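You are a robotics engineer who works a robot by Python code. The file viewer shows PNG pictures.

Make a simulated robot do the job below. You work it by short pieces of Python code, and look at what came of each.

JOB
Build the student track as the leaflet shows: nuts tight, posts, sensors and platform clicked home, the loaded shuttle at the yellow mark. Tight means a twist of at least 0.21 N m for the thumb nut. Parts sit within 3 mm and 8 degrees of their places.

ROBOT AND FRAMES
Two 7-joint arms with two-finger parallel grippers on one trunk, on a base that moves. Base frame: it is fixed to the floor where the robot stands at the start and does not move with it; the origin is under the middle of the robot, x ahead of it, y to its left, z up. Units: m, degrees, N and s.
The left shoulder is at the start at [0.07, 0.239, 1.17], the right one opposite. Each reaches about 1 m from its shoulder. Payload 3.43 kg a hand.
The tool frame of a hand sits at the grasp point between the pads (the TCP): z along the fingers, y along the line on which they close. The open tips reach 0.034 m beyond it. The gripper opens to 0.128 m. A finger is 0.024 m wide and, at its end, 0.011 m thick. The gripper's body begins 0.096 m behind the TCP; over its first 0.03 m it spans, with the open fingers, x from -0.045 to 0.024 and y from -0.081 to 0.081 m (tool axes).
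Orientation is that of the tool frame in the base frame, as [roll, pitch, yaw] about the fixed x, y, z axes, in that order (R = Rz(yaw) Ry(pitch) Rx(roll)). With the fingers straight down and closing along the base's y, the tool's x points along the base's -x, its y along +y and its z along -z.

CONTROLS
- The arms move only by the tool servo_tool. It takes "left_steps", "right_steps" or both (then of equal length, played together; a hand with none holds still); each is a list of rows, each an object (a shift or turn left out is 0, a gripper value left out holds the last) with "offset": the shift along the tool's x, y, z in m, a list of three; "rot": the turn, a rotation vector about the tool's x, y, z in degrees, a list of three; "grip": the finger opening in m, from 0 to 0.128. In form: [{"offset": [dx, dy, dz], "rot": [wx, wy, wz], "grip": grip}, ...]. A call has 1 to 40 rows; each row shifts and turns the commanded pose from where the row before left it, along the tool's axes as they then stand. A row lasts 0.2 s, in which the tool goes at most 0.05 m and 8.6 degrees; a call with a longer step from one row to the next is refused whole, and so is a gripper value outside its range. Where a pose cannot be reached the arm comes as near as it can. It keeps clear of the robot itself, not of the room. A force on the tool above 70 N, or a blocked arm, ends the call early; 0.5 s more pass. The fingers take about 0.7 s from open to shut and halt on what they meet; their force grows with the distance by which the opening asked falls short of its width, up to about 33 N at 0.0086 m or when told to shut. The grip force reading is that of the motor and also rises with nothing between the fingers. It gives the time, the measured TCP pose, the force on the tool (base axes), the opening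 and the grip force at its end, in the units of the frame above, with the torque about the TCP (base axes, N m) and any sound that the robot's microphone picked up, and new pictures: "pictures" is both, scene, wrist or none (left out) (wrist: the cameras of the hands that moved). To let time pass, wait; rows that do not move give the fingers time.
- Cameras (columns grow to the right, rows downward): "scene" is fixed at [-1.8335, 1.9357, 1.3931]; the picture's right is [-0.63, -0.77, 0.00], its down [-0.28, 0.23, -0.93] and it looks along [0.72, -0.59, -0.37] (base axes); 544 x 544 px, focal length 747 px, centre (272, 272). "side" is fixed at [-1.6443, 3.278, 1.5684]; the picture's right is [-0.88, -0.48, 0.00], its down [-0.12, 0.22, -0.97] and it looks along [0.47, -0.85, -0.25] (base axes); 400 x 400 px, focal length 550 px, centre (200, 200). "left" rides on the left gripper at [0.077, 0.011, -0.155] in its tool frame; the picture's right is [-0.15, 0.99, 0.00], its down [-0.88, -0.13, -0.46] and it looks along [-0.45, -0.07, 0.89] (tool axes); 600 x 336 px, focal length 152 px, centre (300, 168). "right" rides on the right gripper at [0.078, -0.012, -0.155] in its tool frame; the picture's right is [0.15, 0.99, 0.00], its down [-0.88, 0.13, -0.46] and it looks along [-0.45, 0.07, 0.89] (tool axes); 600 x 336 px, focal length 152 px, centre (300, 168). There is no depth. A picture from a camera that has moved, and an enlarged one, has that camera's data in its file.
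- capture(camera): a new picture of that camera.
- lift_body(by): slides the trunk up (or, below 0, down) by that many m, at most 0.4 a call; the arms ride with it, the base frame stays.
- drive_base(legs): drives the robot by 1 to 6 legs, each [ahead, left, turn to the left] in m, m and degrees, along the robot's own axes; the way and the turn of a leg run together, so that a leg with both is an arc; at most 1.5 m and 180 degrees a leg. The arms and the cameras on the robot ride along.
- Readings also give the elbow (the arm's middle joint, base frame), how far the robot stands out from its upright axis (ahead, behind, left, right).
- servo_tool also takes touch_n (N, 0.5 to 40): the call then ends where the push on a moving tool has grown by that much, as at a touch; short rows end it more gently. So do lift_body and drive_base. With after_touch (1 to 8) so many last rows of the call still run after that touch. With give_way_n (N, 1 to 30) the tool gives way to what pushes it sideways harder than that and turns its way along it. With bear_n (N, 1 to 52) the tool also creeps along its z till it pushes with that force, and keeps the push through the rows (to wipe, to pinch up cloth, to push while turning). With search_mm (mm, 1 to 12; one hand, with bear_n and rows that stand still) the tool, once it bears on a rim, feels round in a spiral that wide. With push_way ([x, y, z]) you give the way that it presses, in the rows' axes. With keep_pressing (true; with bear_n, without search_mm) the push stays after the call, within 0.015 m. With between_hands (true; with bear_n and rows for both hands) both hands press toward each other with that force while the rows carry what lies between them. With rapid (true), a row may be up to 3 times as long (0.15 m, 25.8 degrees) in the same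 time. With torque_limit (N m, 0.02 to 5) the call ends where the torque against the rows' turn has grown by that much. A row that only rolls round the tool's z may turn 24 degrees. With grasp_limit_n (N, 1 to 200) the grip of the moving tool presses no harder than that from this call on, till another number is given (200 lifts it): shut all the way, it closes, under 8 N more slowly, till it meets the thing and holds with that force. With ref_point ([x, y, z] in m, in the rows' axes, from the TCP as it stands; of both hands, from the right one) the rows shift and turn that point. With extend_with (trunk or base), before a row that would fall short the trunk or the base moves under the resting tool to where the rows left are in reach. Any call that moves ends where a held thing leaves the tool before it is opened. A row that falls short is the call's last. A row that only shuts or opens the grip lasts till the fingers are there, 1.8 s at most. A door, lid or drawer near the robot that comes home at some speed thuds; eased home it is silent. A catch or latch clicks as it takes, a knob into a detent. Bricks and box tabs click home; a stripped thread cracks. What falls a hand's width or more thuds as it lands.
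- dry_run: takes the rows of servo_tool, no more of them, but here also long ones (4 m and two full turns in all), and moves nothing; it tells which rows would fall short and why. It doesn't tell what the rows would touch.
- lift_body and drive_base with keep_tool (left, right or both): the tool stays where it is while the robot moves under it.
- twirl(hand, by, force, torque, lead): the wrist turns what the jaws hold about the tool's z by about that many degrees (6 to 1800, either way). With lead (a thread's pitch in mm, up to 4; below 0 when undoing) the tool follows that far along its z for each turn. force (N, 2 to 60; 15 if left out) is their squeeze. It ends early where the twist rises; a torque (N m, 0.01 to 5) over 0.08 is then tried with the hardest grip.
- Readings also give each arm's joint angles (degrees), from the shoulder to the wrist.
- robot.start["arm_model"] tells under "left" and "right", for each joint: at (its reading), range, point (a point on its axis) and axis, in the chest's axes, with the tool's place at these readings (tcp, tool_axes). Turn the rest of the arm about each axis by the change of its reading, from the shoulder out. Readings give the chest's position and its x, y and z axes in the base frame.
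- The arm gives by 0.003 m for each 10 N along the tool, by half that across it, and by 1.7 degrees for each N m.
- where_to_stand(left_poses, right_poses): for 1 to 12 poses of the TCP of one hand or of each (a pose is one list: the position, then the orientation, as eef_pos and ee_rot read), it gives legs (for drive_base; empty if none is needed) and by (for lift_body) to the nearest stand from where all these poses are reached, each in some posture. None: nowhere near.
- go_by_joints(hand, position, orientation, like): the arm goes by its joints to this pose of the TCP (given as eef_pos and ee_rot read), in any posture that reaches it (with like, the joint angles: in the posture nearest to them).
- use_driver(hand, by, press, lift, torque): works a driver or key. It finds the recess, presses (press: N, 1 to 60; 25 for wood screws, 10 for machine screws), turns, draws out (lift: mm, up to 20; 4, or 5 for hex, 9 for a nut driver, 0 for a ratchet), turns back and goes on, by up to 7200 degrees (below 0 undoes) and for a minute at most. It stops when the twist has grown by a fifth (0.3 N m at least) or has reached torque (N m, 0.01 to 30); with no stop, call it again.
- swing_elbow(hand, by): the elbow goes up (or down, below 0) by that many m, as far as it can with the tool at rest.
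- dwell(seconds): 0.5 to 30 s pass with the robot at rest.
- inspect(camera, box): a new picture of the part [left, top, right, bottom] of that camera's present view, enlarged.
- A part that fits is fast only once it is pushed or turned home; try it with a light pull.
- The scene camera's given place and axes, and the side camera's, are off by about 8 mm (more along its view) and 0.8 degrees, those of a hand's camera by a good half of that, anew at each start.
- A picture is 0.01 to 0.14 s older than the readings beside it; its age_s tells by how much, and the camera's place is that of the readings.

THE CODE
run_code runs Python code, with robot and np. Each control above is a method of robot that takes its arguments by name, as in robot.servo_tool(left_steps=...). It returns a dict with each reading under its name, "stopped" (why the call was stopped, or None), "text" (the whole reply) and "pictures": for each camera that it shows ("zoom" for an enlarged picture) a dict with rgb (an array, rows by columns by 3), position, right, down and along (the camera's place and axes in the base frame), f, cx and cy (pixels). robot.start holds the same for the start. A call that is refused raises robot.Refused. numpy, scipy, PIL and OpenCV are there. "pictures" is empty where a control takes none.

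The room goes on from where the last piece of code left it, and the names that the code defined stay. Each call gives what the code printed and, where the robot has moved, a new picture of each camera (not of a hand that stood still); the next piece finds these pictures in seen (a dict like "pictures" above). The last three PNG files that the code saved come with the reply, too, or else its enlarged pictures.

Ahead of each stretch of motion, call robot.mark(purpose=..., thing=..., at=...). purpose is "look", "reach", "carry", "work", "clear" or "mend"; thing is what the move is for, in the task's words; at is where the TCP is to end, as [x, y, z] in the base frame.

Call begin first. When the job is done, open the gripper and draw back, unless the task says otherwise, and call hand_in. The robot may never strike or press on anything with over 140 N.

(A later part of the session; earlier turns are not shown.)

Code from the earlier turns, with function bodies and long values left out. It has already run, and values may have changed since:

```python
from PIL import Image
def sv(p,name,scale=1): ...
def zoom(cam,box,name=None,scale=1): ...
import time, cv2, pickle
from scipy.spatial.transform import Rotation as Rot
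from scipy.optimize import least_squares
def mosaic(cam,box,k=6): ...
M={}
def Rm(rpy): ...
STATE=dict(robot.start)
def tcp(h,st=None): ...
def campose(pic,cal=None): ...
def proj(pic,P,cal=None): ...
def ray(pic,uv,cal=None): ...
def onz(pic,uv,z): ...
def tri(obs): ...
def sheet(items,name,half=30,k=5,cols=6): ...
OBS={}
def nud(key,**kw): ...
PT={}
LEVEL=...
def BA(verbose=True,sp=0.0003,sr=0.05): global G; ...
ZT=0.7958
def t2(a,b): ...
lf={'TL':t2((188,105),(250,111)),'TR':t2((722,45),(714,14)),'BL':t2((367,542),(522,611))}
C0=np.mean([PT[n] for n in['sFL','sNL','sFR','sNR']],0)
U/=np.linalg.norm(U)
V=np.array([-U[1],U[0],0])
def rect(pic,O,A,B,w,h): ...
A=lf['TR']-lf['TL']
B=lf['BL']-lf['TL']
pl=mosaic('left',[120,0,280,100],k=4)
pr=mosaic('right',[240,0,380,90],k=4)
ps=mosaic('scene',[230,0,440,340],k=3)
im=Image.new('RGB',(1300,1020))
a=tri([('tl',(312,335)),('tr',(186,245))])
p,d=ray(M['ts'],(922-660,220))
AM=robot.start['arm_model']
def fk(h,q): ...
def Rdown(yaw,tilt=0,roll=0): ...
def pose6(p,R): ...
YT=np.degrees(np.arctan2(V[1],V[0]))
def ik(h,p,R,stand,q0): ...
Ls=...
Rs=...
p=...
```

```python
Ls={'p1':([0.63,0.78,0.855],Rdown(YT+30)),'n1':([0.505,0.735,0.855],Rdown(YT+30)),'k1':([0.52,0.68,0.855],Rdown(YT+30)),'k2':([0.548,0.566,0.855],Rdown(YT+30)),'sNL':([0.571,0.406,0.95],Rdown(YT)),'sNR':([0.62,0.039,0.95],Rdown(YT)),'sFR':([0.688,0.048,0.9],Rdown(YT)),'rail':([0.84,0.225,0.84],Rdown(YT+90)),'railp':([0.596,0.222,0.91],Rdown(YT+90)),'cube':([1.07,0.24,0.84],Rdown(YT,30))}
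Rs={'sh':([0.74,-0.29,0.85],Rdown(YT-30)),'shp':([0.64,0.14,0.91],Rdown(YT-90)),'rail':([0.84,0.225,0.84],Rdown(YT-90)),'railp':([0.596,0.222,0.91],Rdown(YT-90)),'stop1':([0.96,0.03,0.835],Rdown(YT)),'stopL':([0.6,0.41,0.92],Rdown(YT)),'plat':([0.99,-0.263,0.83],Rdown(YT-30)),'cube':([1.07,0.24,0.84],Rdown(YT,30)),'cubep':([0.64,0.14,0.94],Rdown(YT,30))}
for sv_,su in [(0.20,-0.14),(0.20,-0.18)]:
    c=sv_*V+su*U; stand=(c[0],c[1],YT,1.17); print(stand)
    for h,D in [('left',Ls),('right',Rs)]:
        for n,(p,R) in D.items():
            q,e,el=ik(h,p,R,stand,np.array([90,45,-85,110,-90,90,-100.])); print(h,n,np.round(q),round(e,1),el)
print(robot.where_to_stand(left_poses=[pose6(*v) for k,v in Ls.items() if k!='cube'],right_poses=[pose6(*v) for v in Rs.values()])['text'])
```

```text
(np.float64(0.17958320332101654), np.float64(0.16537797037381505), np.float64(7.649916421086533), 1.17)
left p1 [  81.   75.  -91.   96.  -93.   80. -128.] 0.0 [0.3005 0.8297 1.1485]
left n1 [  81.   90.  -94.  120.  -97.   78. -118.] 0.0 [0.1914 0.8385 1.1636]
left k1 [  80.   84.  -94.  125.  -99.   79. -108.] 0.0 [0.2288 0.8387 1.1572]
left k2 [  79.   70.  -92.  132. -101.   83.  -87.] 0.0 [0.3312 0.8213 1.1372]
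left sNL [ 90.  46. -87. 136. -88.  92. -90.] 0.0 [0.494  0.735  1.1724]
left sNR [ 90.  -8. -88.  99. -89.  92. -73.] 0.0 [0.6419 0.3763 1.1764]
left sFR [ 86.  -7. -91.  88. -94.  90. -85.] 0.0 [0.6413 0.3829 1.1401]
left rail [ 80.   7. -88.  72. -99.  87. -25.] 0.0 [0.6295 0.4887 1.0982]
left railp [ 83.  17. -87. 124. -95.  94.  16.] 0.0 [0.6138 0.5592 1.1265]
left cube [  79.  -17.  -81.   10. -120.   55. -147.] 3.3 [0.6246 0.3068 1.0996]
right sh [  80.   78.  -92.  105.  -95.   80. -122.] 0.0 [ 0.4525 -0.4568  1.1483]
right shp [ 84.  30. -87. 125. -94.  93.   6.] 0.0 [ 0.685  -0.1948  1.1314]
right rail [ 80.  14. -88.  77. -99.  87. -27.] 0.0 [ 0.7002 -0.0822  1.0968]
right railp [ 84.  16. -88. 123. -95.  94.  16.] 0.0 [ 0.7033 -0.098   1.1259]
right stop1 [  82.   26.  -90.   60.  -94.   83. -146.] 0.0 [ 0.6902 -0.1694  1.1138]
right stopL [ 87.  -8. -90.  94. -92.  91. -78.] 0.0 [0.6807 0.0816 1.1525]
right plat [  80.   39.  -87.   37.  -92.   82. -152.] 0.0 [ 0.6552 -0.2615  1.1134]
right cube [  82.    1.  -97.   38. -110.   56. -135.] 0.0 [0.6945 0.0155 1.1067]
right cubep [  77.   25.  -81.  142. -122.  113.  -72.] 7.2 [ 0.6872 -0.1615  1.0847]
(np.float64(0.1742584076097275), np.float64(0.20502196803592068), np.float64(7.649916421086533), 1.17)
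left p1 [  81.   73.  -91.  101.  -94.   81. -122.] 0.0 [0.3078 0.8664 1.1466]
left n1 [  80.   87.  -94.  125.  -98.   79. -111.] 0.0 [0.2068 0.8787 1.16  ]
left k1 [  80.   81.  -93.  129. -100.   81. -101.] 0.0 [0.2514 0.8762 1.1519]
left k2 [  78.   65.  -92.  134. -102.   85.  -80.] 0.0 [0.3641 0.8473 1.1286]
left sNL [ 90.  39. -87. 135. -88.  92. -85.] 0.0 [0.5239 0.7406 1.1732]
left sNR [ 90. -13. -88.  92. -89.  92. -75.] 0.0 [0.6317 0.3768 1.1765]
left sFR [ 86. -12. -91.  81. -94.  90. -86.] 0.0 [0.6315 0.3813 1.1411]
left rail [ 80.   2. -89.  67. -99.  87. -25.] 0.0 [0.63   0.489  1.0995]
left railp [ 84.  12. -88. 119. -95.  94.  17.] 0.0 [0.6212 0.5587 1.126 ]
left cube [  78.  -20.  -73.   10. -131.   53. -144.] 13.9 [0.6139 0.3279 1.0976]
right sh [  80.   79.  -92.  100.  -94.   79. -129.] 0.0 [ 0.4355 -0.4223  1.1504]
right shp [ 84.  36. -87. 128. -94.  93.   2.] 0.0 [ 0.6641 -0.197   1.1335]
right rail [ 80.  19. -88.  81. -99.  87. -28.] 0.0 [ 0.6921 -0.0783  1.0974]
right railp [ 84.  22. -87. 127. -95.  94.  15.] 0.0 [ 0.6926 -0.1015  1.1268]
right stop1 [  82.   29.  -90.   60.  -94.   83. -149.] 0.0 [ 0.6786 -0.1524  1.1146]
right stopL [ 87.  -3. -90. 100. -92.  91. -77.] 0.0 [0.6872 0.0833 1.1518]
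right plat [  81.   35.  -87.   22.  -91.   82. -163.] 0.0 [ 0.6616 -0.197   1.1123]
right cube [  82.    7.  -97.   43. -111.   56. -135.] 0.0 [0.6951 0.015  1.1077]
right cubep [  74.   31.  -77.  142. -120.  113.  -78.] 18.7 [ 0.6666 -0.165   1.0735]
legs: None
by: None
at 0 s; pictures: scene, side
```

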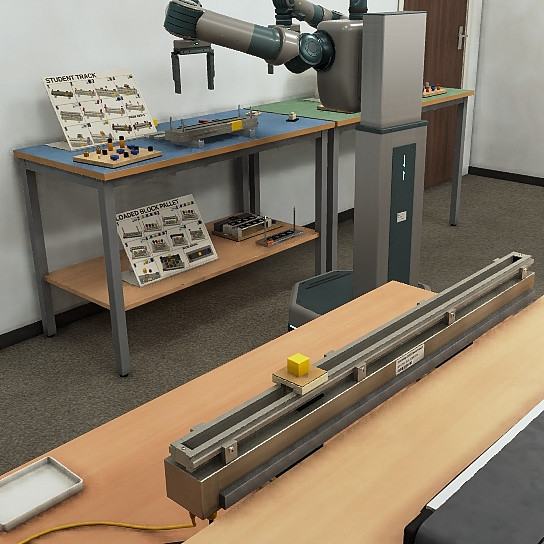

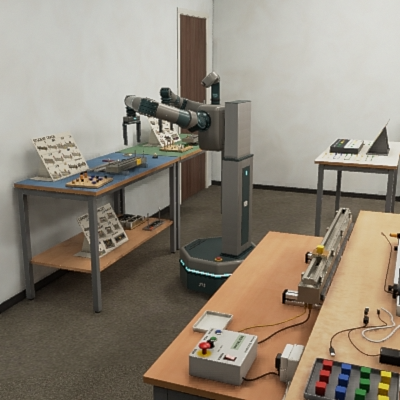

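```python
LOG=[]
def upd(r,show=True):
    for k,v in r.items():
        if k not in('pictures','text'): STATE[k]=v
    LOG.append({k:v for k,v in r.items() if k!='pictures'})
    if show: print(r['text'])
    return r
robot.mark(purpose='reach',thing='spacers on the parts board',at=[0.54,0.66,1.066])
r=upd(robot.drive_base(legs=[[0.188,0.152,7.55]]))
```

```text
clock: 2.6
left_eef_pos: [0.5389, 0.6568, 1.0663]
left_ee_rot: [-179.8, -0.1, -172.5]
left_contact_force: [-0.8, 0.0, -0.1]
left_torque: [-0.03, -0.01, -0.01]
left_grip_width: 0.128
left_finger_force: 0.2
left_joint angles: [-23.1, 107.2, 35.4, 124.2, -70.7, 90.1, -137.2]
left_elbow: [0.2449, 0.8233, 1.2943]
right_eef_pos: [0.614, 0.2283, 1.0938]
right_ee_rot: [-179.8, -0.2, -172.6]
right_contact_force: [-0.2, -0.5, -0.7]
right_torque: [0.01, -0.01, 0.02]
right_grip_width: 0.1282
right_finger_force: 0.0
right_joint angles: [95.3, 13.8, -68.7, 115.6, -75.1, 107.9, -74.9]
right_elbow: [0.7018, -0.0831, 1.2201]
trunk travel left (down, up): [-0.65, 0.29]
robot x, y, heading: [0.1799, 0.1699, 7.5]
stands out: [0.565, 0.299, 0.728, 0.384]
chest position: [0.1805, 0.1686, 1.169]
chest axes: [[0.9915, 0.1303, -0.0032], [-0.1303, 0.9915, -0.0015], [0.0029, 0.0019, 1.0]]
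at 3 s; pictures: scene, right, left, side
```

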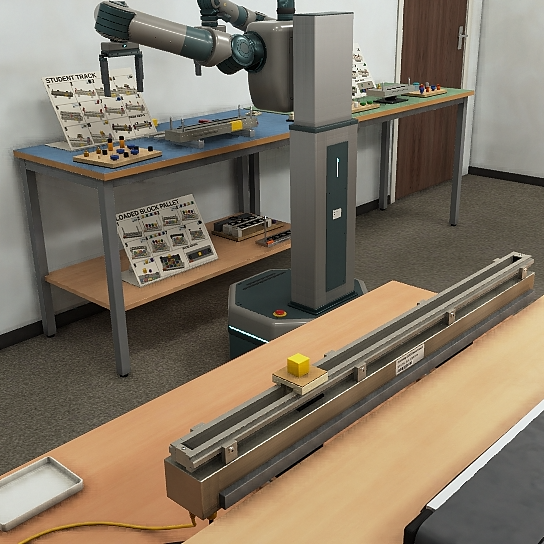

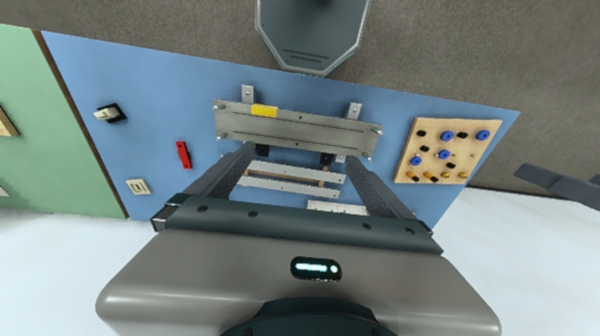

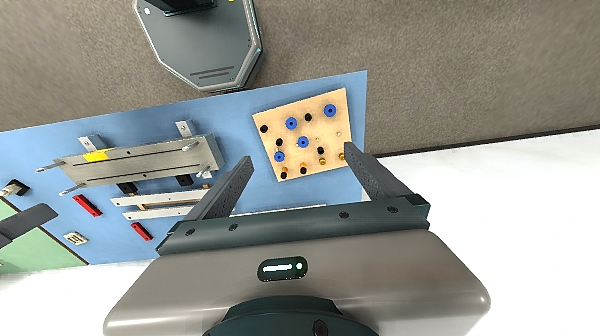

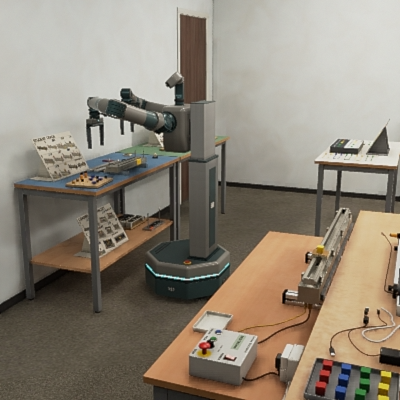

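```python
def shot(key,cam,box,k=6,save=True):
    M[key]=mosaic(cam,box,k)
    if cam in('left','right'): M[key]['tcp']=tcp(cam); M[key]['grip']=STATE[cam+'_grip_width']
    if save: sv(M[key],key+'.png')
    return M[key]
shot('L1','left',[0,65,375,265])
shot('R1','right',[85,75,525,220])
```

```text
at 3 s; pictures: none, as the robot has not moved
```

View /workdir/runs/start0/L1.png

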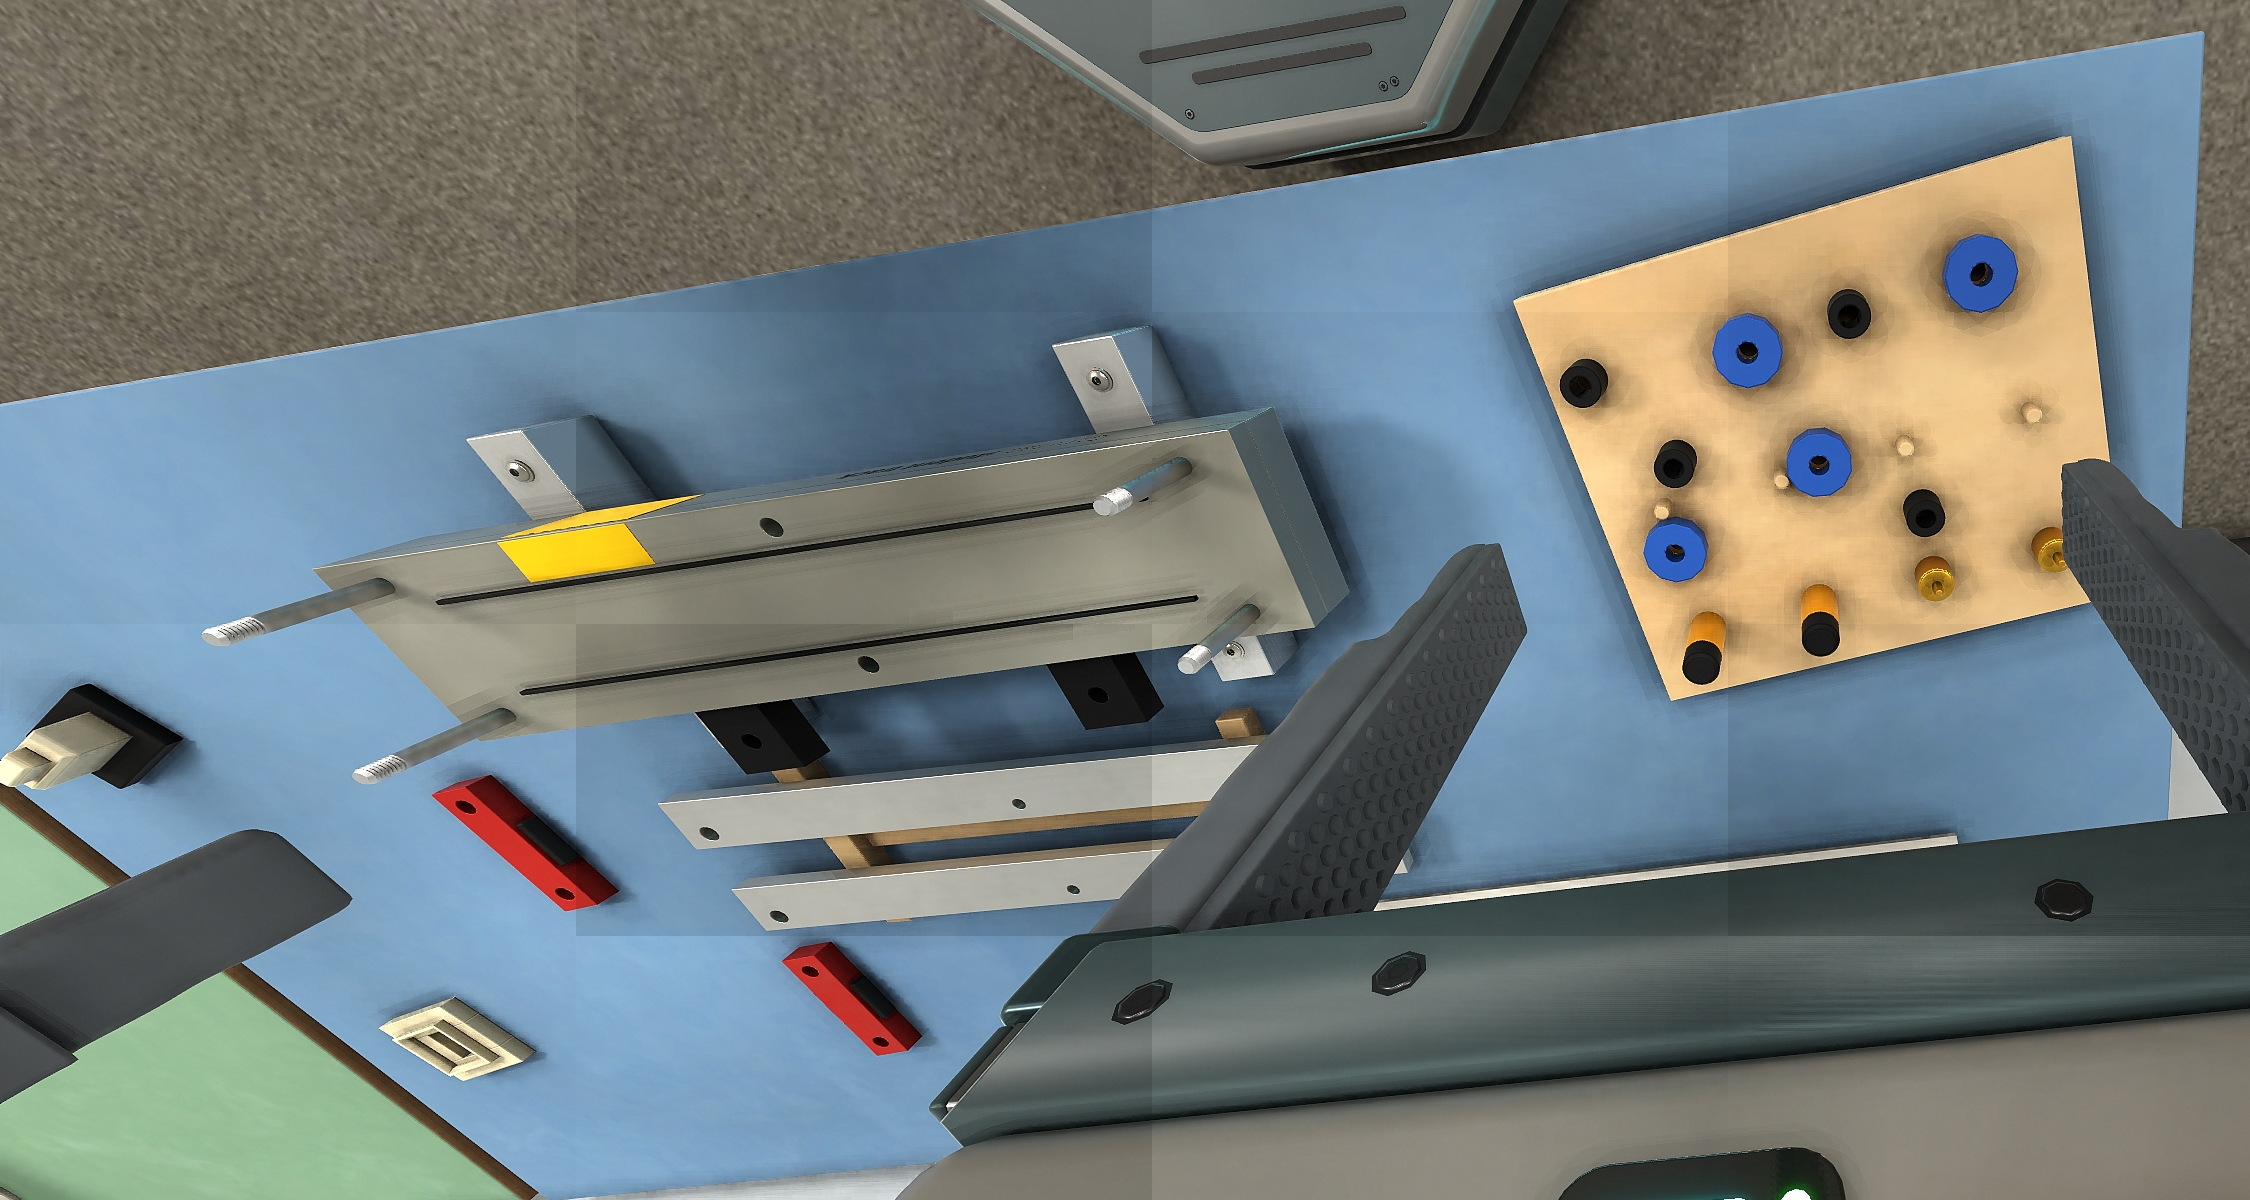

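View /workdir/runs/start0/R1.png

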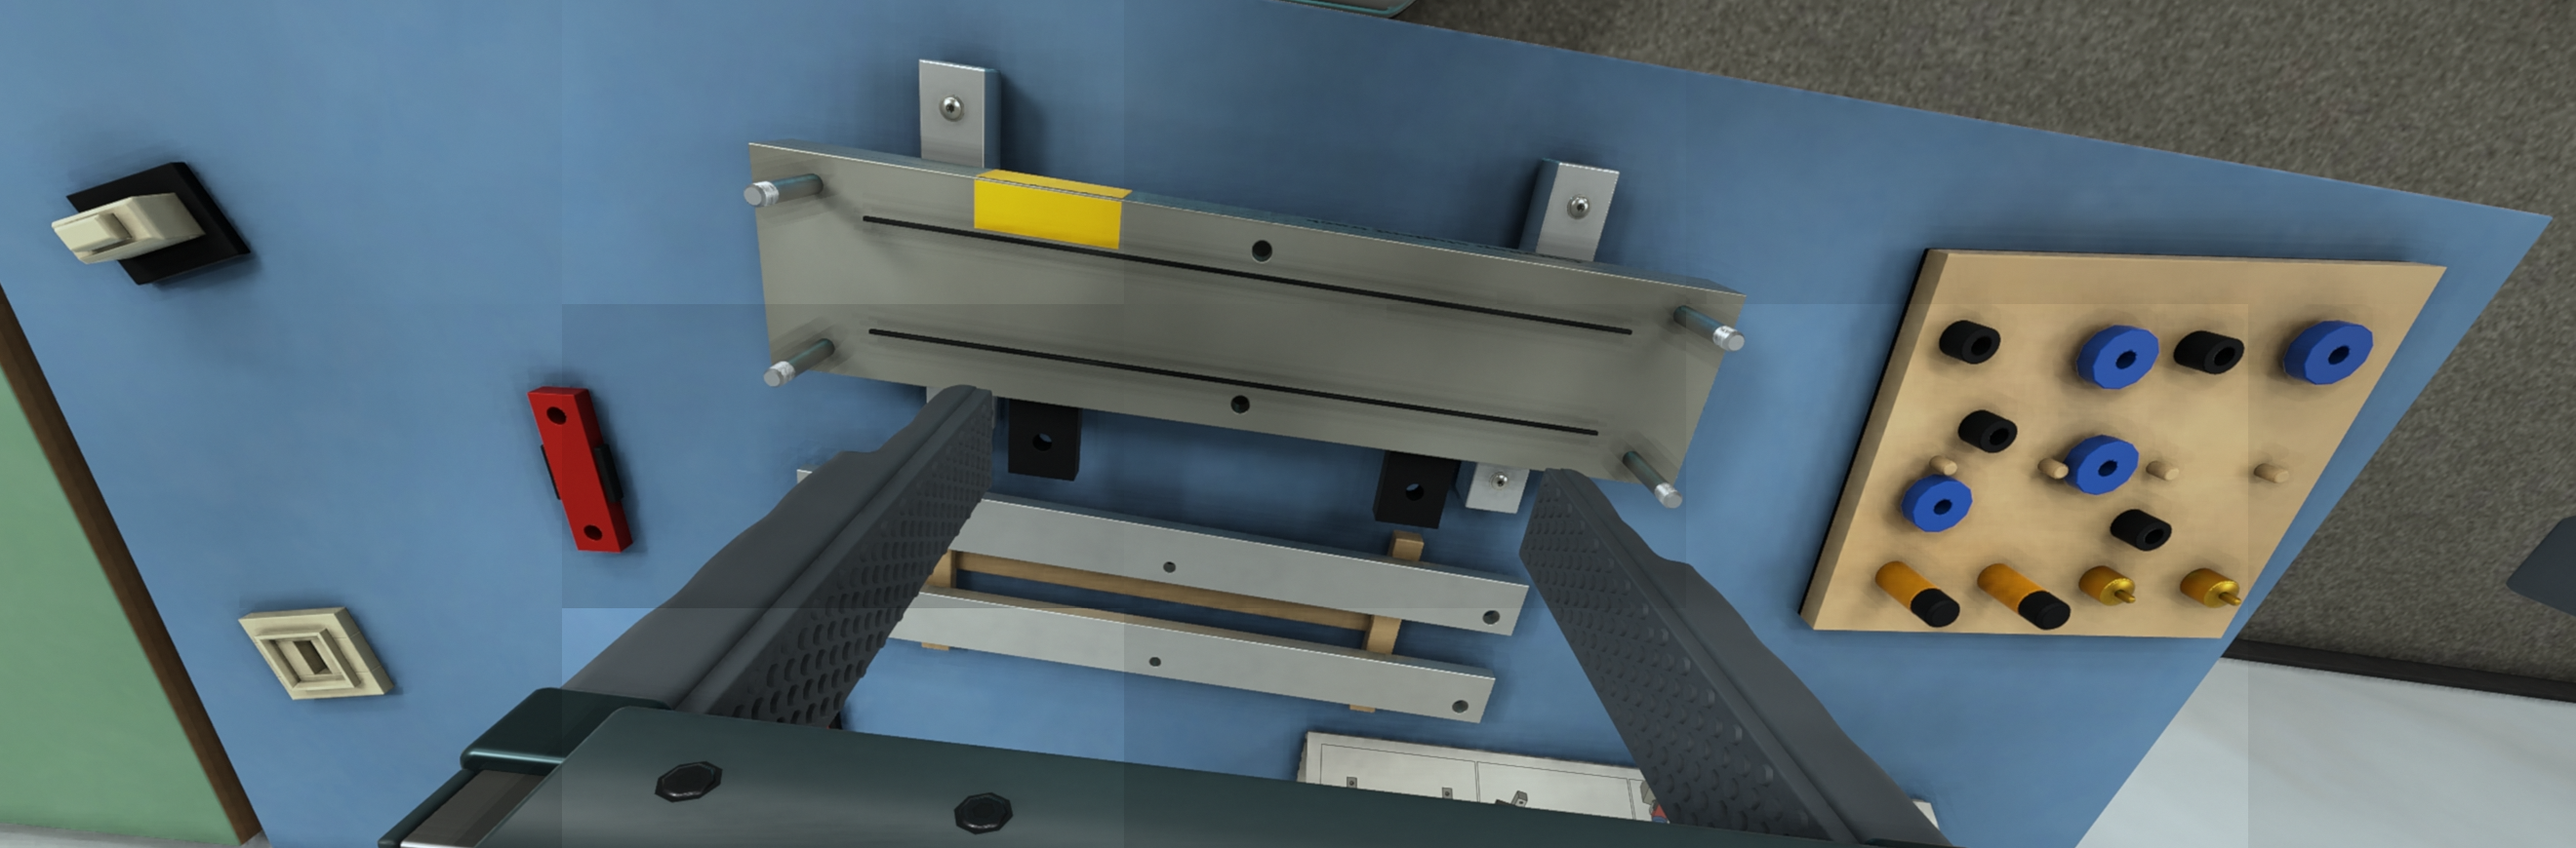

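```python
from scipy.ndimage import map_coordinates, gaussian_filter
from scipy.optimize import minimize
def circ(key,uv,z,rr,win=0.0012,n=64,arc=None):
    """fit a level circle at height z near pixel uv; rr=(rmin,rmax). returns uv,center,radius,score"""
    pic=M[key]; c0=onz(pic,uv,z); res=0.0001; H=int((rr[1]+win+0.0012)/res)
    g=np.arange(-H,H+1)*res; X,Y=np.meshgrid(g,g,indexing='ij')
    P=np.stack([c0[0]+X,c0[1]+Y,np.full_like(X,z)],-1); q=proj(pic,P).astype(np.float32)-0.5
    im=np.sqrt(cv2.remap(pic['rgb'],q[...,0],q[...,1],cv2.INTER_CUBIC).astype(np.float32)+4)
    gx=np.stack([gaussian_filter(im[...,c],1.5,order=(1,0)) for c in range(3)],-1);gy=np.stack([gaussian_filter(im[...,c],1.5,order=(0,1)) for c in range(3)],-1)
    a=np.linspace(0,2*np.pi,n,endpoint=False) if arc is None else np.radians(np.concatenate([np.linspace(*b,n//len(arc)) for b in arc]))
    ca,sa=np.cos(a),np.sin(a)
    def sc(x):
        I=H+x[0]+x[2]*ca;J=H+x[1]+x[2]*sa
        v=np.stack([map_coordinates(gx[...,c],[I,J],order=1)*ca+map_coordinates(gy[...,c],[I,J],order=1)*sa for c in range(3)],-1)
        return -np.mean(np.linalg.norm(v,axis=1)**0.6)
    w=int(win/res); best=(0,None)
    rs=np.arange(rr[0]/res,rr[1]/res+.1,2.); ds=np.arange(-w,w+1,2.)
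    DX,DY,RR=np.meshgrid(ds,ds,rs,indexing='ij')
    I=np.rint(H+DX[...,None]+RR[...,None]*ca).astype(int);J=np.rint(H+DY[...,None]+RR[...,None]*sa).astype(int)
    S=(np.linalg.norm(gx[I,J]*ca[:,None]+gy[I,J]*sa[:,None],axis=-1)**0.6).mean(-1); i=np.unravel_index(S.argmax(),S.shape)
    x0=np.array([DX[i],DY[i],RR[i]])
    s=minimize(sc,x0,method='Nelder-Mead',options=dict(initial_simplex=x0+np.vstack([np.zeros(3),np.eye(3)]),xatol=0.05,fatol=1e-5))
    c=c0+np.array([s.x[0],s.x[1],0])*res
    return tuple(proj(pic,c)),c,s.x[2]*res,-s.fun
def ringpts(key,c,r,n=24):
    a=np.linspace(0,2*np.pi,n,endpoint=False); return proj(M[key],c+r*np.stack([np.cos(a),np.sin(a),0*a],1))
KIND={'s':(0.9104,(0.0022,0.003)),'h':(0.8614,(0.003,0.004)),'n':(0.8296,(0.0036,0.0048)),'k':(0.8307,(0.0036,0.0052)),'o':(0.8614,(0.003,0.0045)),'r':(0.8186,(0.0025,0.005)),'t':(0.8093,(0.0035,0.005))}
OBS['L1']=dict(tNL=(2203.5,32),bNL=(2071,137),bNR=(1514,301),bFR=(1672,700),sNL=(1104,507),sFL=(1187,665),sNR=(213,637),sFR=(361,776),cNL=(1228,431),cFL=(1313,628),cNR=(315,570),hN=(771,527),hF=(868,664),wL=(1098,380),wR=(516,471),n1=(1981,273),n2=(1747,351),n3=(1819,465),n4=(1674,553),k1=(1850,319),k2=(1581,388),k3=(1674,469),k4=(1926,519),p2=(1937,591),e1=(1820,639),e2=(1700,668),oL=(1098,694),oR=(751,741),r1R=(709,833),r1M=(1018,803),r2R=(779,916),r2M=(1073,889),t1N=(466,806),t1F=(564,893),t2N=(810,971),t2F=(880,1041))
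OBS['R1']={n:(u*1.02484,v*1.02484) for n,(u,v) in dict(tNL=(2551,216),bNL=(2447,267),bNR=(1947,253),bFR=(1814,630),bFL=(2222,638),sNR=(755,195),sFR=(773,378),sNL=(1735,341),sFL=(1673,500),cNR=(749,144),cNL=(1745,296),hN=(1262,251),hF=(1240,405),wR=(951,107),wL=(1580,207),n1=(2339,354),n2=(2126,359),n3=(2107,468),n4=(1942,507),k1=(2224,356),k2=(1981,346),k3=(1998,436),k4=(2153,536),p1=(2237,601),p2=(2131,599),e1=(2053,614),e2=(1942,612),oR=(1042,441),oL=(1414,492),r1M=(1169,567),r1L=(1491,617),r2M=(1155,662),r2L=(1460,707),t1N=(556,415),t1F=(592,533)).items()}
def refine_all(key,names=None,win=0.0012):
    items=[]
    for n,uv in list(OBS[key].items()):
        if names and n not in names: continue
        if n[0] in KIND and n not in('tNL','tNR','tFL'):
            z,rr=KIND[n[0]]; z=PT[n][2] if n in PT else z
            uv2,c,r,s=circ(key,uv,z,rr,win); OBS[key][n]=uv2
            items.append((key,uv2,f'{n} d{r*2000:.1f}',ringpts(key,c,r)))
        else: items.append((key,uv,n))
    return items
for key in ['L1','R1']: sheet(refine_all(key),key+'s.png',half=22,k=5,cols=8)
```

```text
at 3 s; pictures: L1s.png, R1s.png
```

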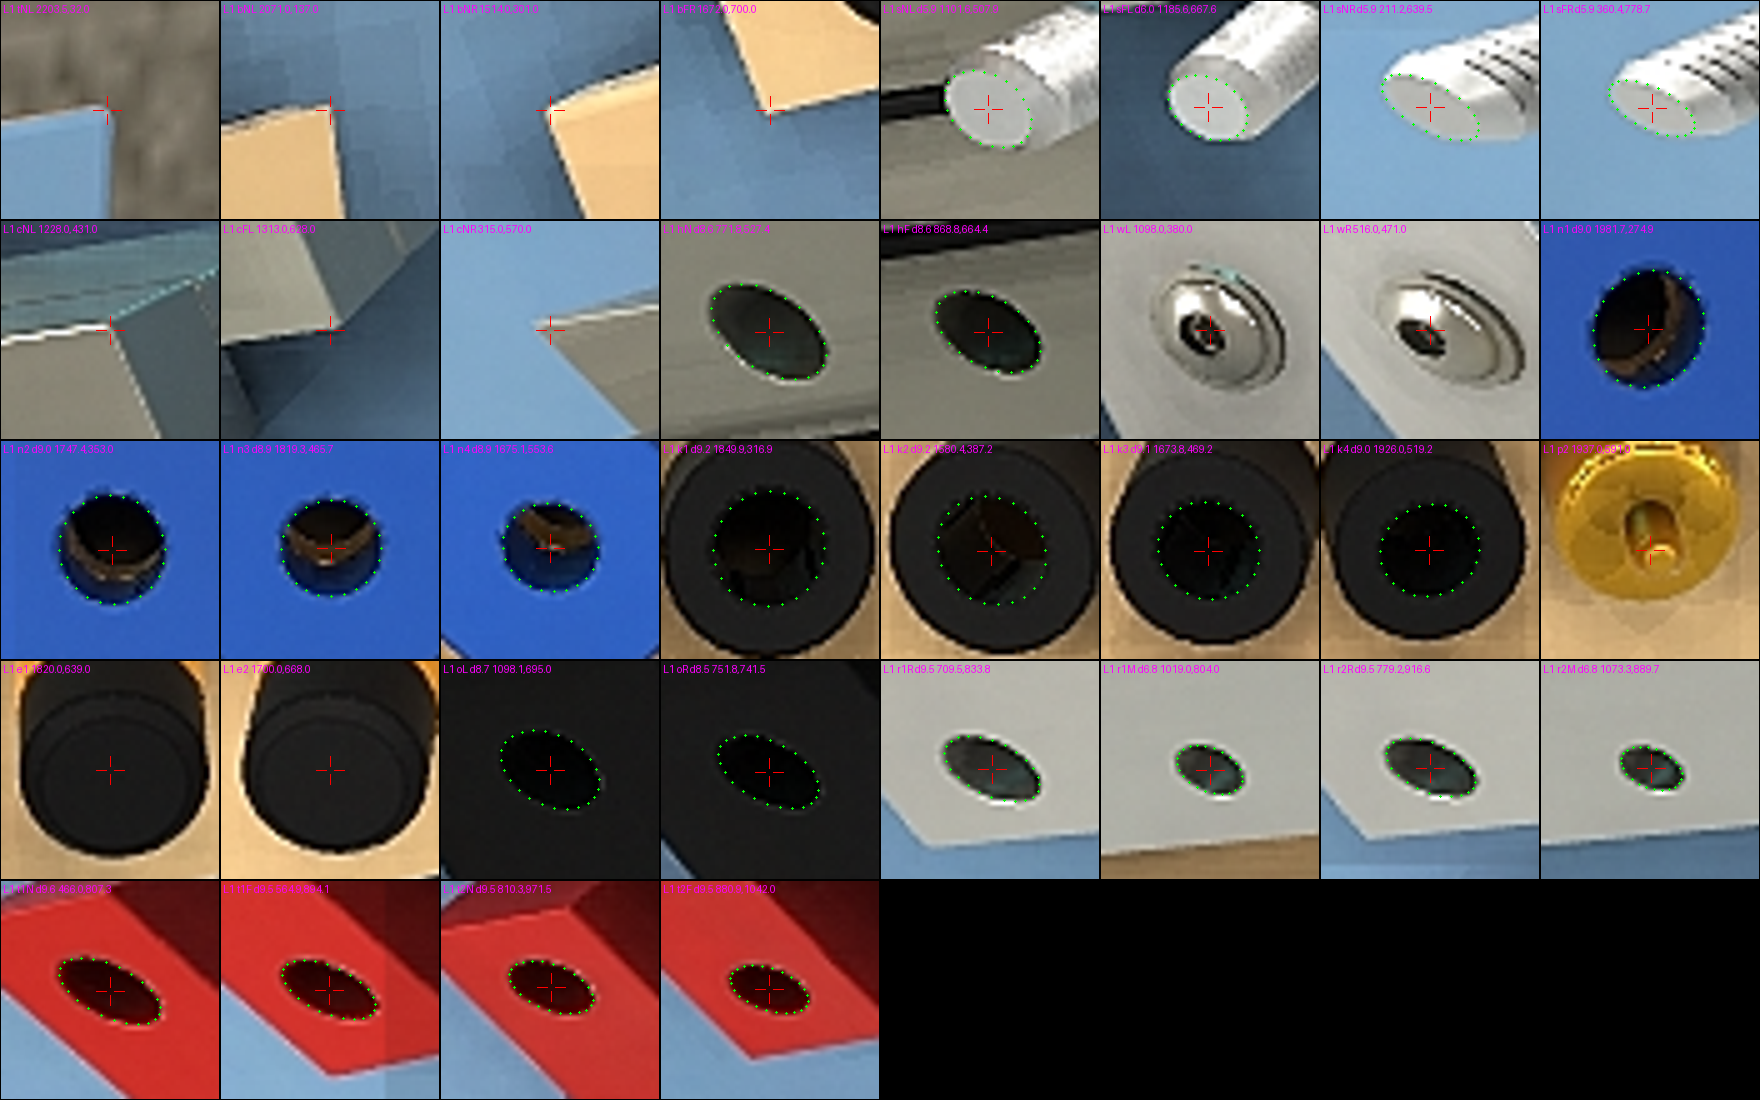

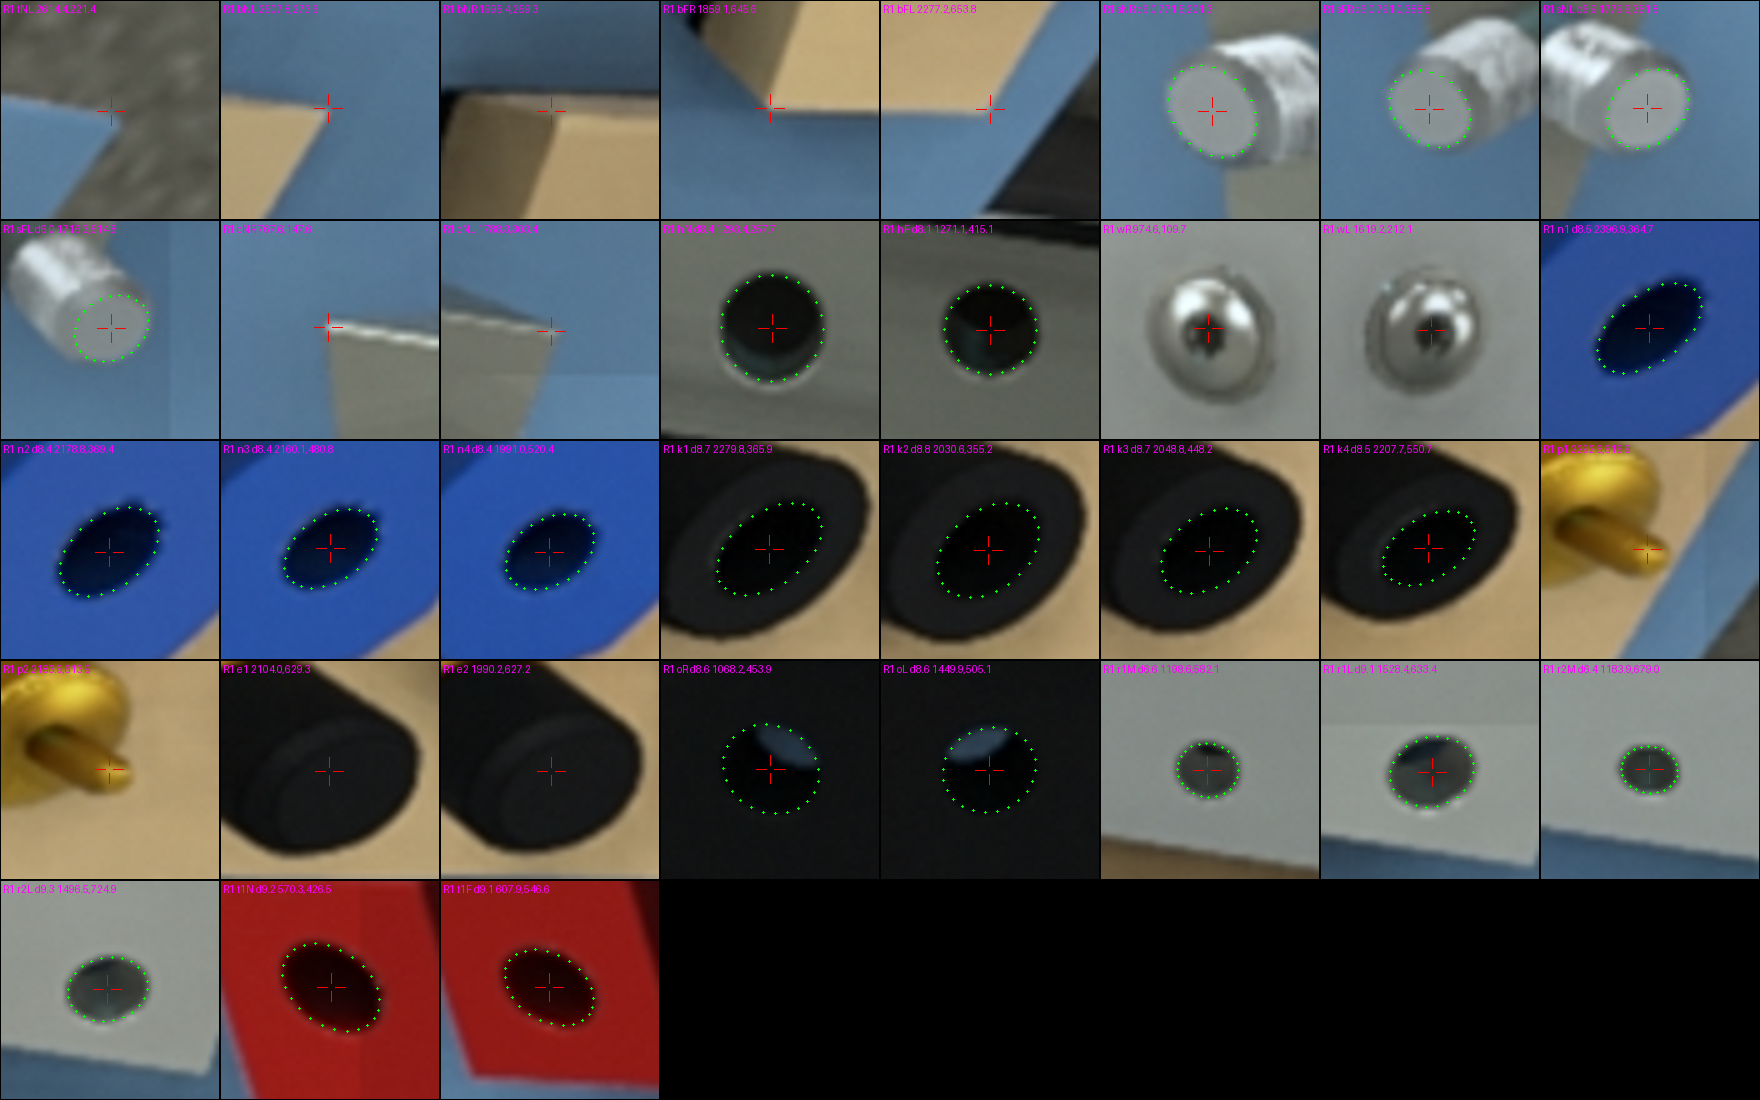

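```python
nud('L1',tNL=(1,-.8),bNL=(0,-.4),cNL=(0,-1),cFL=(2,-.5),cNR=(-1.4,-.8),wL=(-1.6,.8),wR=(-1.2,1.6),p2=(1.8,1.4),e1=(.6,3),e2=(1,2.8))
nud('R1',tNL=(2.8,1.2),bNL=(.5,.4),bNR=(1.4,1),bFR=(-.4,.4),bFL=(-1.6,1),cNL=(1,0),wR=(-.8,1.6),wL=(0,.8),p1=(2.2,2),p2=(2,1.8),e1=(3.6,3.8),e2=(4,3.6))
OBS['sc0'].update(r2L=(830,444),r1L=(886,457),t2F=(1153,359))
OBS['sd0'].update(r2L=(470,236),r1L=(517,240),r2M=(559.5,207),t2F=(565,179))
LEVEL+=[['oL','oR'],['r1L','r1M','r1R','r2L','r2M','r2R'],['t1N','t1F','t2N','t2F']]
BA()
for n in PT: print(n,PT[n])
```

```text
sc0 rms 0.43 []
L0 rms 0.33 []
R0 rms 0.34 []
sd0 rms 0.43 []
L1 rms 0.30 []
R1 rms 0.26 []
L0 fing [[-1.3, 0.4], [-1.1, -0.3], [-0.4, -0.0], [-0.1, 1.2]]
R0 fing [[0.4, -0.4], [-0.5, -1.3], [-0.7, 0.3], [-1.0, 0.4]]
L0 screw [[-0.8, -0.4], [0.4, 0.0], [1.8, -0.9], [1.5, -1.4]]
R0 screw [[2.1, 0.1], [1.5, 0.8], [0.1, 0.4], [-0.4, 1.6]]
scene [ -2.8458   2.0847 -11.0104] [ 0.0827 -0.2198  0.8032]
side [-0.5545  1.6876 -2.8642] [-0.3017 -0.0702 -0.1022]
left [ 2.7895 -1.8432 -5.4257] [-0.2044  0.2756 -0.0117]
right [-2.4069  0.5728 -4.097 ] [ 0.1407 -0.0326  0.1021]
G [ 0.0115 -0.0001  0.0341  0.0222 -0.1022  0.0291  0.0531]
L0 adj [ 0.24  0.19 -0.37] [0.002 0.    0.026]
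R0 adj [ 0.18  0.09 -0.25] [-0.006 -0.078 -0.026]
L1 adj [0.05 0.03 0.17] [ 0.072  0.011 -0.001]
R1 adj [-0.65 -0.35  0.49] [0.014 0.077 0.06 ]
tNL [0.4181 0.8241 0.795 ]
tFL [1.0092 0.9044 0.7949]
tNR [ 0.584  -0.4056  0.795 ]
bFL [0.6579 0.8226 0.8136]
bNL [0.4546 0.7707 0.8136]
bNR [0.5146 0.5384 0.8135]
sFL [0.6384 0.4153 0.9099]
sNL [0.5709 0.4063 0.91  ]
sFR [0.6878 0.0483 0.9101]
sNR [0.6204 0.0393 0.91  ]
cFL [0.6466 0.4414 0.8604]
cNL [0.556  0.4292 0.8605]
cNR [0.6123 0.0132 0.8604]
n1 [0.5046 0.7363 0.8287]
n2 [0.5345 0.6393 0.8287]
n3 [0.5846 0.6696 0.8287]
n4 [0.6265 0.6015 0.8286]
k1 [0.5202 0.6824 0.8298]
k2 [0.5479 0.5668 0.8298]
k3 [0.5849 0.6041 0.8297]
k4 [0.6104 0.7187 0.8297]
p1 [0.6298 0.7818 0.8375]
p2 [0.6443 0.7256 0.8375]
e1 [0.659  0.6694 0.8573]
e2 [0.6735 0.6133 0.8573]
g1 [0.5642 0.7652 0.8242]
hN [0.5956 0.2228 0.8605]
wL [0.5433 0.357  0.826 ]
wR [0.5807 0.0793 0.826 ]
hF [0.6631 0.2319 0.8606]
bFR [0.7178 0.5911 0.8135]
cFR [0.7034 0.0251 0.8605]
r2L [0.8228 0.4124 0.8175]
r1L [0.7595 0.4065 0.8174]
t2F [0.9843 0.0378 0.8082]
r2M [0.8416 0.2283 0.8175]
oL [0.6846 0.3256 0.8546]
oR [0.7087 0.1472 0.8547]
r1M [0.778  0.2219 0.8175]
t1N [ 0.7833 -0.1052  0.8081]
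t1F [ 0.8496 -0.0902  0.8081]
r1R [0.7968 0.0373 0.8175]
r2R [0.8607 0.0436 0.8175]
t2N [0.9173 0.0245 0.8081]
at 3 s; pictures: none, as the robot has not moved
```

```python
ZB=0.8136
for n,uv in dict(g2=(1906,448),g3=(1781,482),g4=(1661,512)).items(): PT[n]=onz(M['L1'],uv,0.8242)
RAD=dict(n=0.015,k=0.0085,p=0.009,e=0.009,g=0.004)
ON=['n1','n2','n3','n4','k1','k2','k3','k4','p1','p2','e1','e2','g1','g2','g3','g4']
def clearance(n,yaw,op,on,th=0.012):
    R=Rdown(yaw); best=(1,None)
    for m in on:
        if m==n: continue
        d=R.T@(PT[m]-PT[n]); dx=max(abs(d[0])-0.012,0); y=abs(d[1]); dy=max(RAD[n[0]]-y,y-(op/2+th),0)
        c=np.hypot(dx,dy)-RAD[m[0]]
        if c<best[0]: best=(c,m)
    return best
on=list(ON)
for n in ['k2','k3','k1','k4','p2','p1','n1','n2','n3','n4','e1','e2']:
    print(n,[ (y,round(clearance(n,y,2*RAD[n[0]]+0.012,on)[0]*1000)) for y in range(-15,100,15)]); on.remove(n)
for n in ['k1','n2']: print(n, circ('L1',OBS['L1'][n],PT[n][2],(0.007,0.010) if n[0]=='k' else (0.013,0.016))[1:3])
print(circ('L1',OBS['L1']['e1'],0.856,(0.008,0.010))[1:3])
def rows_from(p0,R0,poses,grips=None):
    rows=[];p,R=p0,R0
    for i,(q,S) in enumerate(poses):
        row={'offset':[float(x) for x in R.T@(q-p)],'rot':[float(x) for x in np.degrees(Rot.from_matrix(R.T@S).as_rotvec())]}
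        if grips is not None and grips[i] is not None: row['grip']=float(grips[i])
        rows.append(row);p,R=q,S
    return rows
p0,R0=tcp('left')
poses=[(np.array([0.548,0.567,0.85]),Rdown(YT)),(np.array([0.56,0.5,0.97]),Rdown(YT)),(np.array([0.688,0.048,0.97]),Rdown(YT))]
d=robot.dry_run(left_steps=rows_from(p0,R0,poses)); print(d)
```

```text
k2 [(-15, 15), (0, 19), (15, 25), (30, 30), (45, 30), (60, 30), (75, 25), (90, 19)]
k3 [(-15, 9), (0, 6), (15, 3), (30, -1), (45, -4), (60, -4), (75, -4), (90, -4)]
k1 [(-15, 2), (0, 2), (15, 4), (30, 3), (45, 1), (60, 5), (75, 11), (90, 16)]
k4 [(-15, 10), (0, 11), (15, 14), (30, 12), (45, 8), (60, 2), (75, -3), (90, -2)]
p2 [(-15, 20), (0, 20), (15, 22), (30, 20), (45, 20), (60, 23), (75, 30), (90, 35)]
p1 [(-15, 43), (0, 50), (15, 52), (30, 49), (45, 43), (60, 37), (75, 34), (90, 35)]
n1 [(-15, 35), (0, 44), (15, 49), (30, 43), (45, 40), (60, 39), (75, 32), (90, 27)]
n2 [(-15, 15), (0, 23), (15, 29), (30, 34), (45, 30), (60, 24), (75, 16), (90, 10)]
n3 [(-15, -3), (0, -4), (15, -4), (30, -4), (45, -4), (60, -4), (75, -1), (90, 4)]
n4 [(-15, 3), (0, 8), (15, 13), (30, 9), (45, 4), (60, -1), (75, -4), (90, -4)]
e1 [(-15, 20), (0, 20), (15, 22), (30, 20), (45, 20), (60, 23), (75, 29), (90, 35)]
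e2 [(-15, 44), (0, 50), (15, 53), (30, 50), (45, 44), (60, 38), (75, 35), (90, 36)]
k1 (array([0.5201, 0.6823, 0.8298]), np.float64(0.00891206490401293))
n2 (array([0.5345, 0.6392, 0.8287]), np.float64(0.014609127113119512))
(array([0.6587, 0.6695, 0.856 ]), np.float64(0.008723456326395106))
{'stopped': None, 'text': 'left hand would fall short: row 3 (row 3: joint 1, 2 at its end (1 is at the shoulder); short by 0.316 m and 0.0 degrees; the last pose is in reach with the trunk moved by 0.05 m; with extend_with the robot looks for a place from which the rows are in reach)', 'left hand would fall short': 'row 3 (row 3: joint 1, 2 at its end (1 is at the shoulder); short by 0.316 m and 0.0 degrees; the last pose is in reach with the trunk moved by 0.05 m; with extend_with the robot looks for a place from which the rows are in reach)', 'pictures': {}}
at 3 s; pictures: scene, side
```

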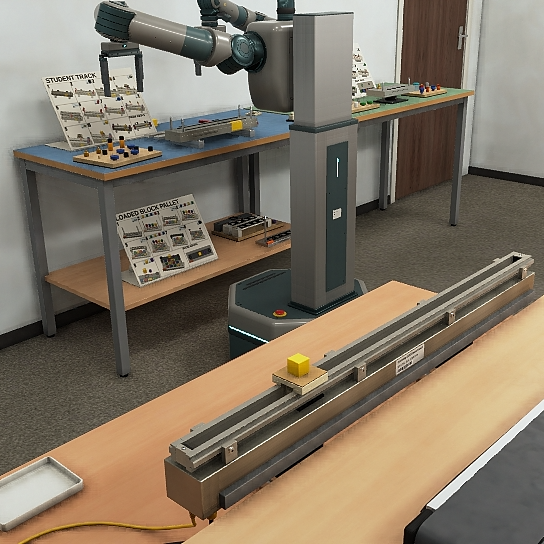

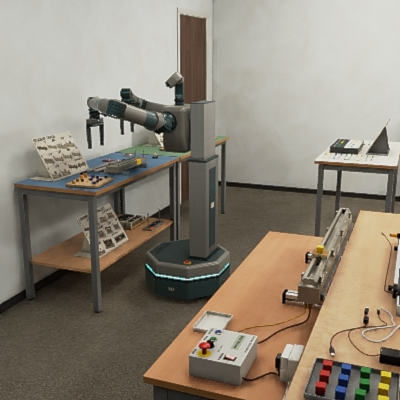

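```python
def stand():
    c=STATE['chest position']; return (c[0],c[1],STATE['robot x, y, heading'][2],c[2])
def fkw(h,q):
    s=stand(); Rc=Rot.from_euler('z',s[2],degrees=True).as_matrix(); c=np.array([s[0],s[1],s[3]]); p,R,P=fk(h,q); return Rc@p+c,Rc@R,P@Rc.T+c
q0=np.array(STATE['left_joint angles'])
for tgt in [np.array([0.548,0.567,0.98])]:
    q1,e,el=ik('left',tgt,Rdown(15),stand(),np.array([90,70,-85,132,-90,90,-87.])); print(q1,e)
    for s in np.linspace(0,1,9):
        p,R,P=fkw('left',q0+(q1-q0)*s); print(p,R[:,2],P[3])
```

```text
[  92.0589   70.867   -83.8594  133.8099  -83.6798   95.3563 -109.2111] 9.582930255699891e-05
[0.5363 0.6545 1.0702] [ 0.0051  0.0018 -1.    ] [0.2425 0.8232 1.2937]
[0.5124 0.6769 1.0557] [ 0.0136 -0.0208 -0.9997] [0.2062 0.8304 1.2701]
[0.4972 0.683  1.0344] [ 0.0205 -0.0638 -0.9978] [0.1853 0.8359 1.2374]
[0.4928 0.6745 1.0112] [ 0.024  -0.1127 -0.9934] [0.1818 0.8398 1.2021]
[0.4981 0.6548 0.991 ] [ 0.0218 -0.1527 -0.9881] [0.1951 0.8418 1.1708]
[0.5098 0.6288 0.9772] [ 0.0133 -0.1699 -0.9854] [0.2223 0.8417 1.1496]
[0.5239 0.6019 0.9711] [ 0.0025 -0.1537 -0.9881] [0.2585 0.8392 1.1429]
[0.5372 0.5796 0.9723] [-0.0042 -0.0973 -0.9953] [0.2976 0.834  1.1534]
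[0.548 0.567 0.98 ] [ 0. -0. -1.] [0.333  0.8256 1.181 ]
at 3 s; pictures: none, as the robot has not moved
```

```python
for uv in [(67,198),(172,163),(238,253),(134,283)]: print(onz(M['R1'],np.array(uv)*1.02484,0.800))
robot.mark(purpose='reach',thing='spacer',at=[0.548,0.567,0.85])
P6=pose6([0.548,0.567,0.98],Rdown(15))
r=upd(robot.go_by_joints(hand='left',position=P6[:3],orientation=P6[3:],like=[85,71,-88,133,-92,90,-100]))
```

```text
[ 0.7366 -0.3272  0.8   ]
[ 0.7059 -0.2753  0.8   ]
[ 0.7421 -0.2547  0.8   ]
[ 0.772  -0.3074  0.8   ]
clock: 9.2
left_eef_pos: [0.5471, 0.567, 0.9794]
left_ee_rot: [-179.9, 0.1, -164.9]
left_contact_force: [-1.1, 0.9, -0.4]
left_torque: [-0.03, 0.0, -0.01]
left_grip_width: 0.128
left_finger_force: 0.0
left_joint angles: [88.8, 70.9, -78.8, 134.7, -83.5, 97.2, -108.3]
left_elbow: [0.3334, 0.8243, 1.1737]
right_eef_pos: [0.614, 0.2286, 1.0936]
right_ee_rot: [-179.8, -0.2, -172.6]
right_contact_force: [-0.4, 0.0, 0.4]
right_torque: [0.02, 0.01, -0.03]
right_grip_width: 0.1282
right_finger_force: 0.1
right_joint angles: [95.4, 13.6, -68.5, 115.5, -75.0, 108.1, -74.8]
right_elbow: [0.7042, -0.0763, 1.2227]
trunk travel left (down, up): [-0.65, 0.29]
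robot x, y, heading: [0.1798, 0.1699, 7.5]
stands out: [0.566, 0.299, 0.709, 0.384]
chest position: [0.1824, 0.1684, 1.1681]
chest axes: [[0.9915, 0.1303, -0.0036], [-0.1303, 0.9915, -0.0015], [0.0033, 0.002, 1.0]]
at 9 s; pictures: scene, left, side
```

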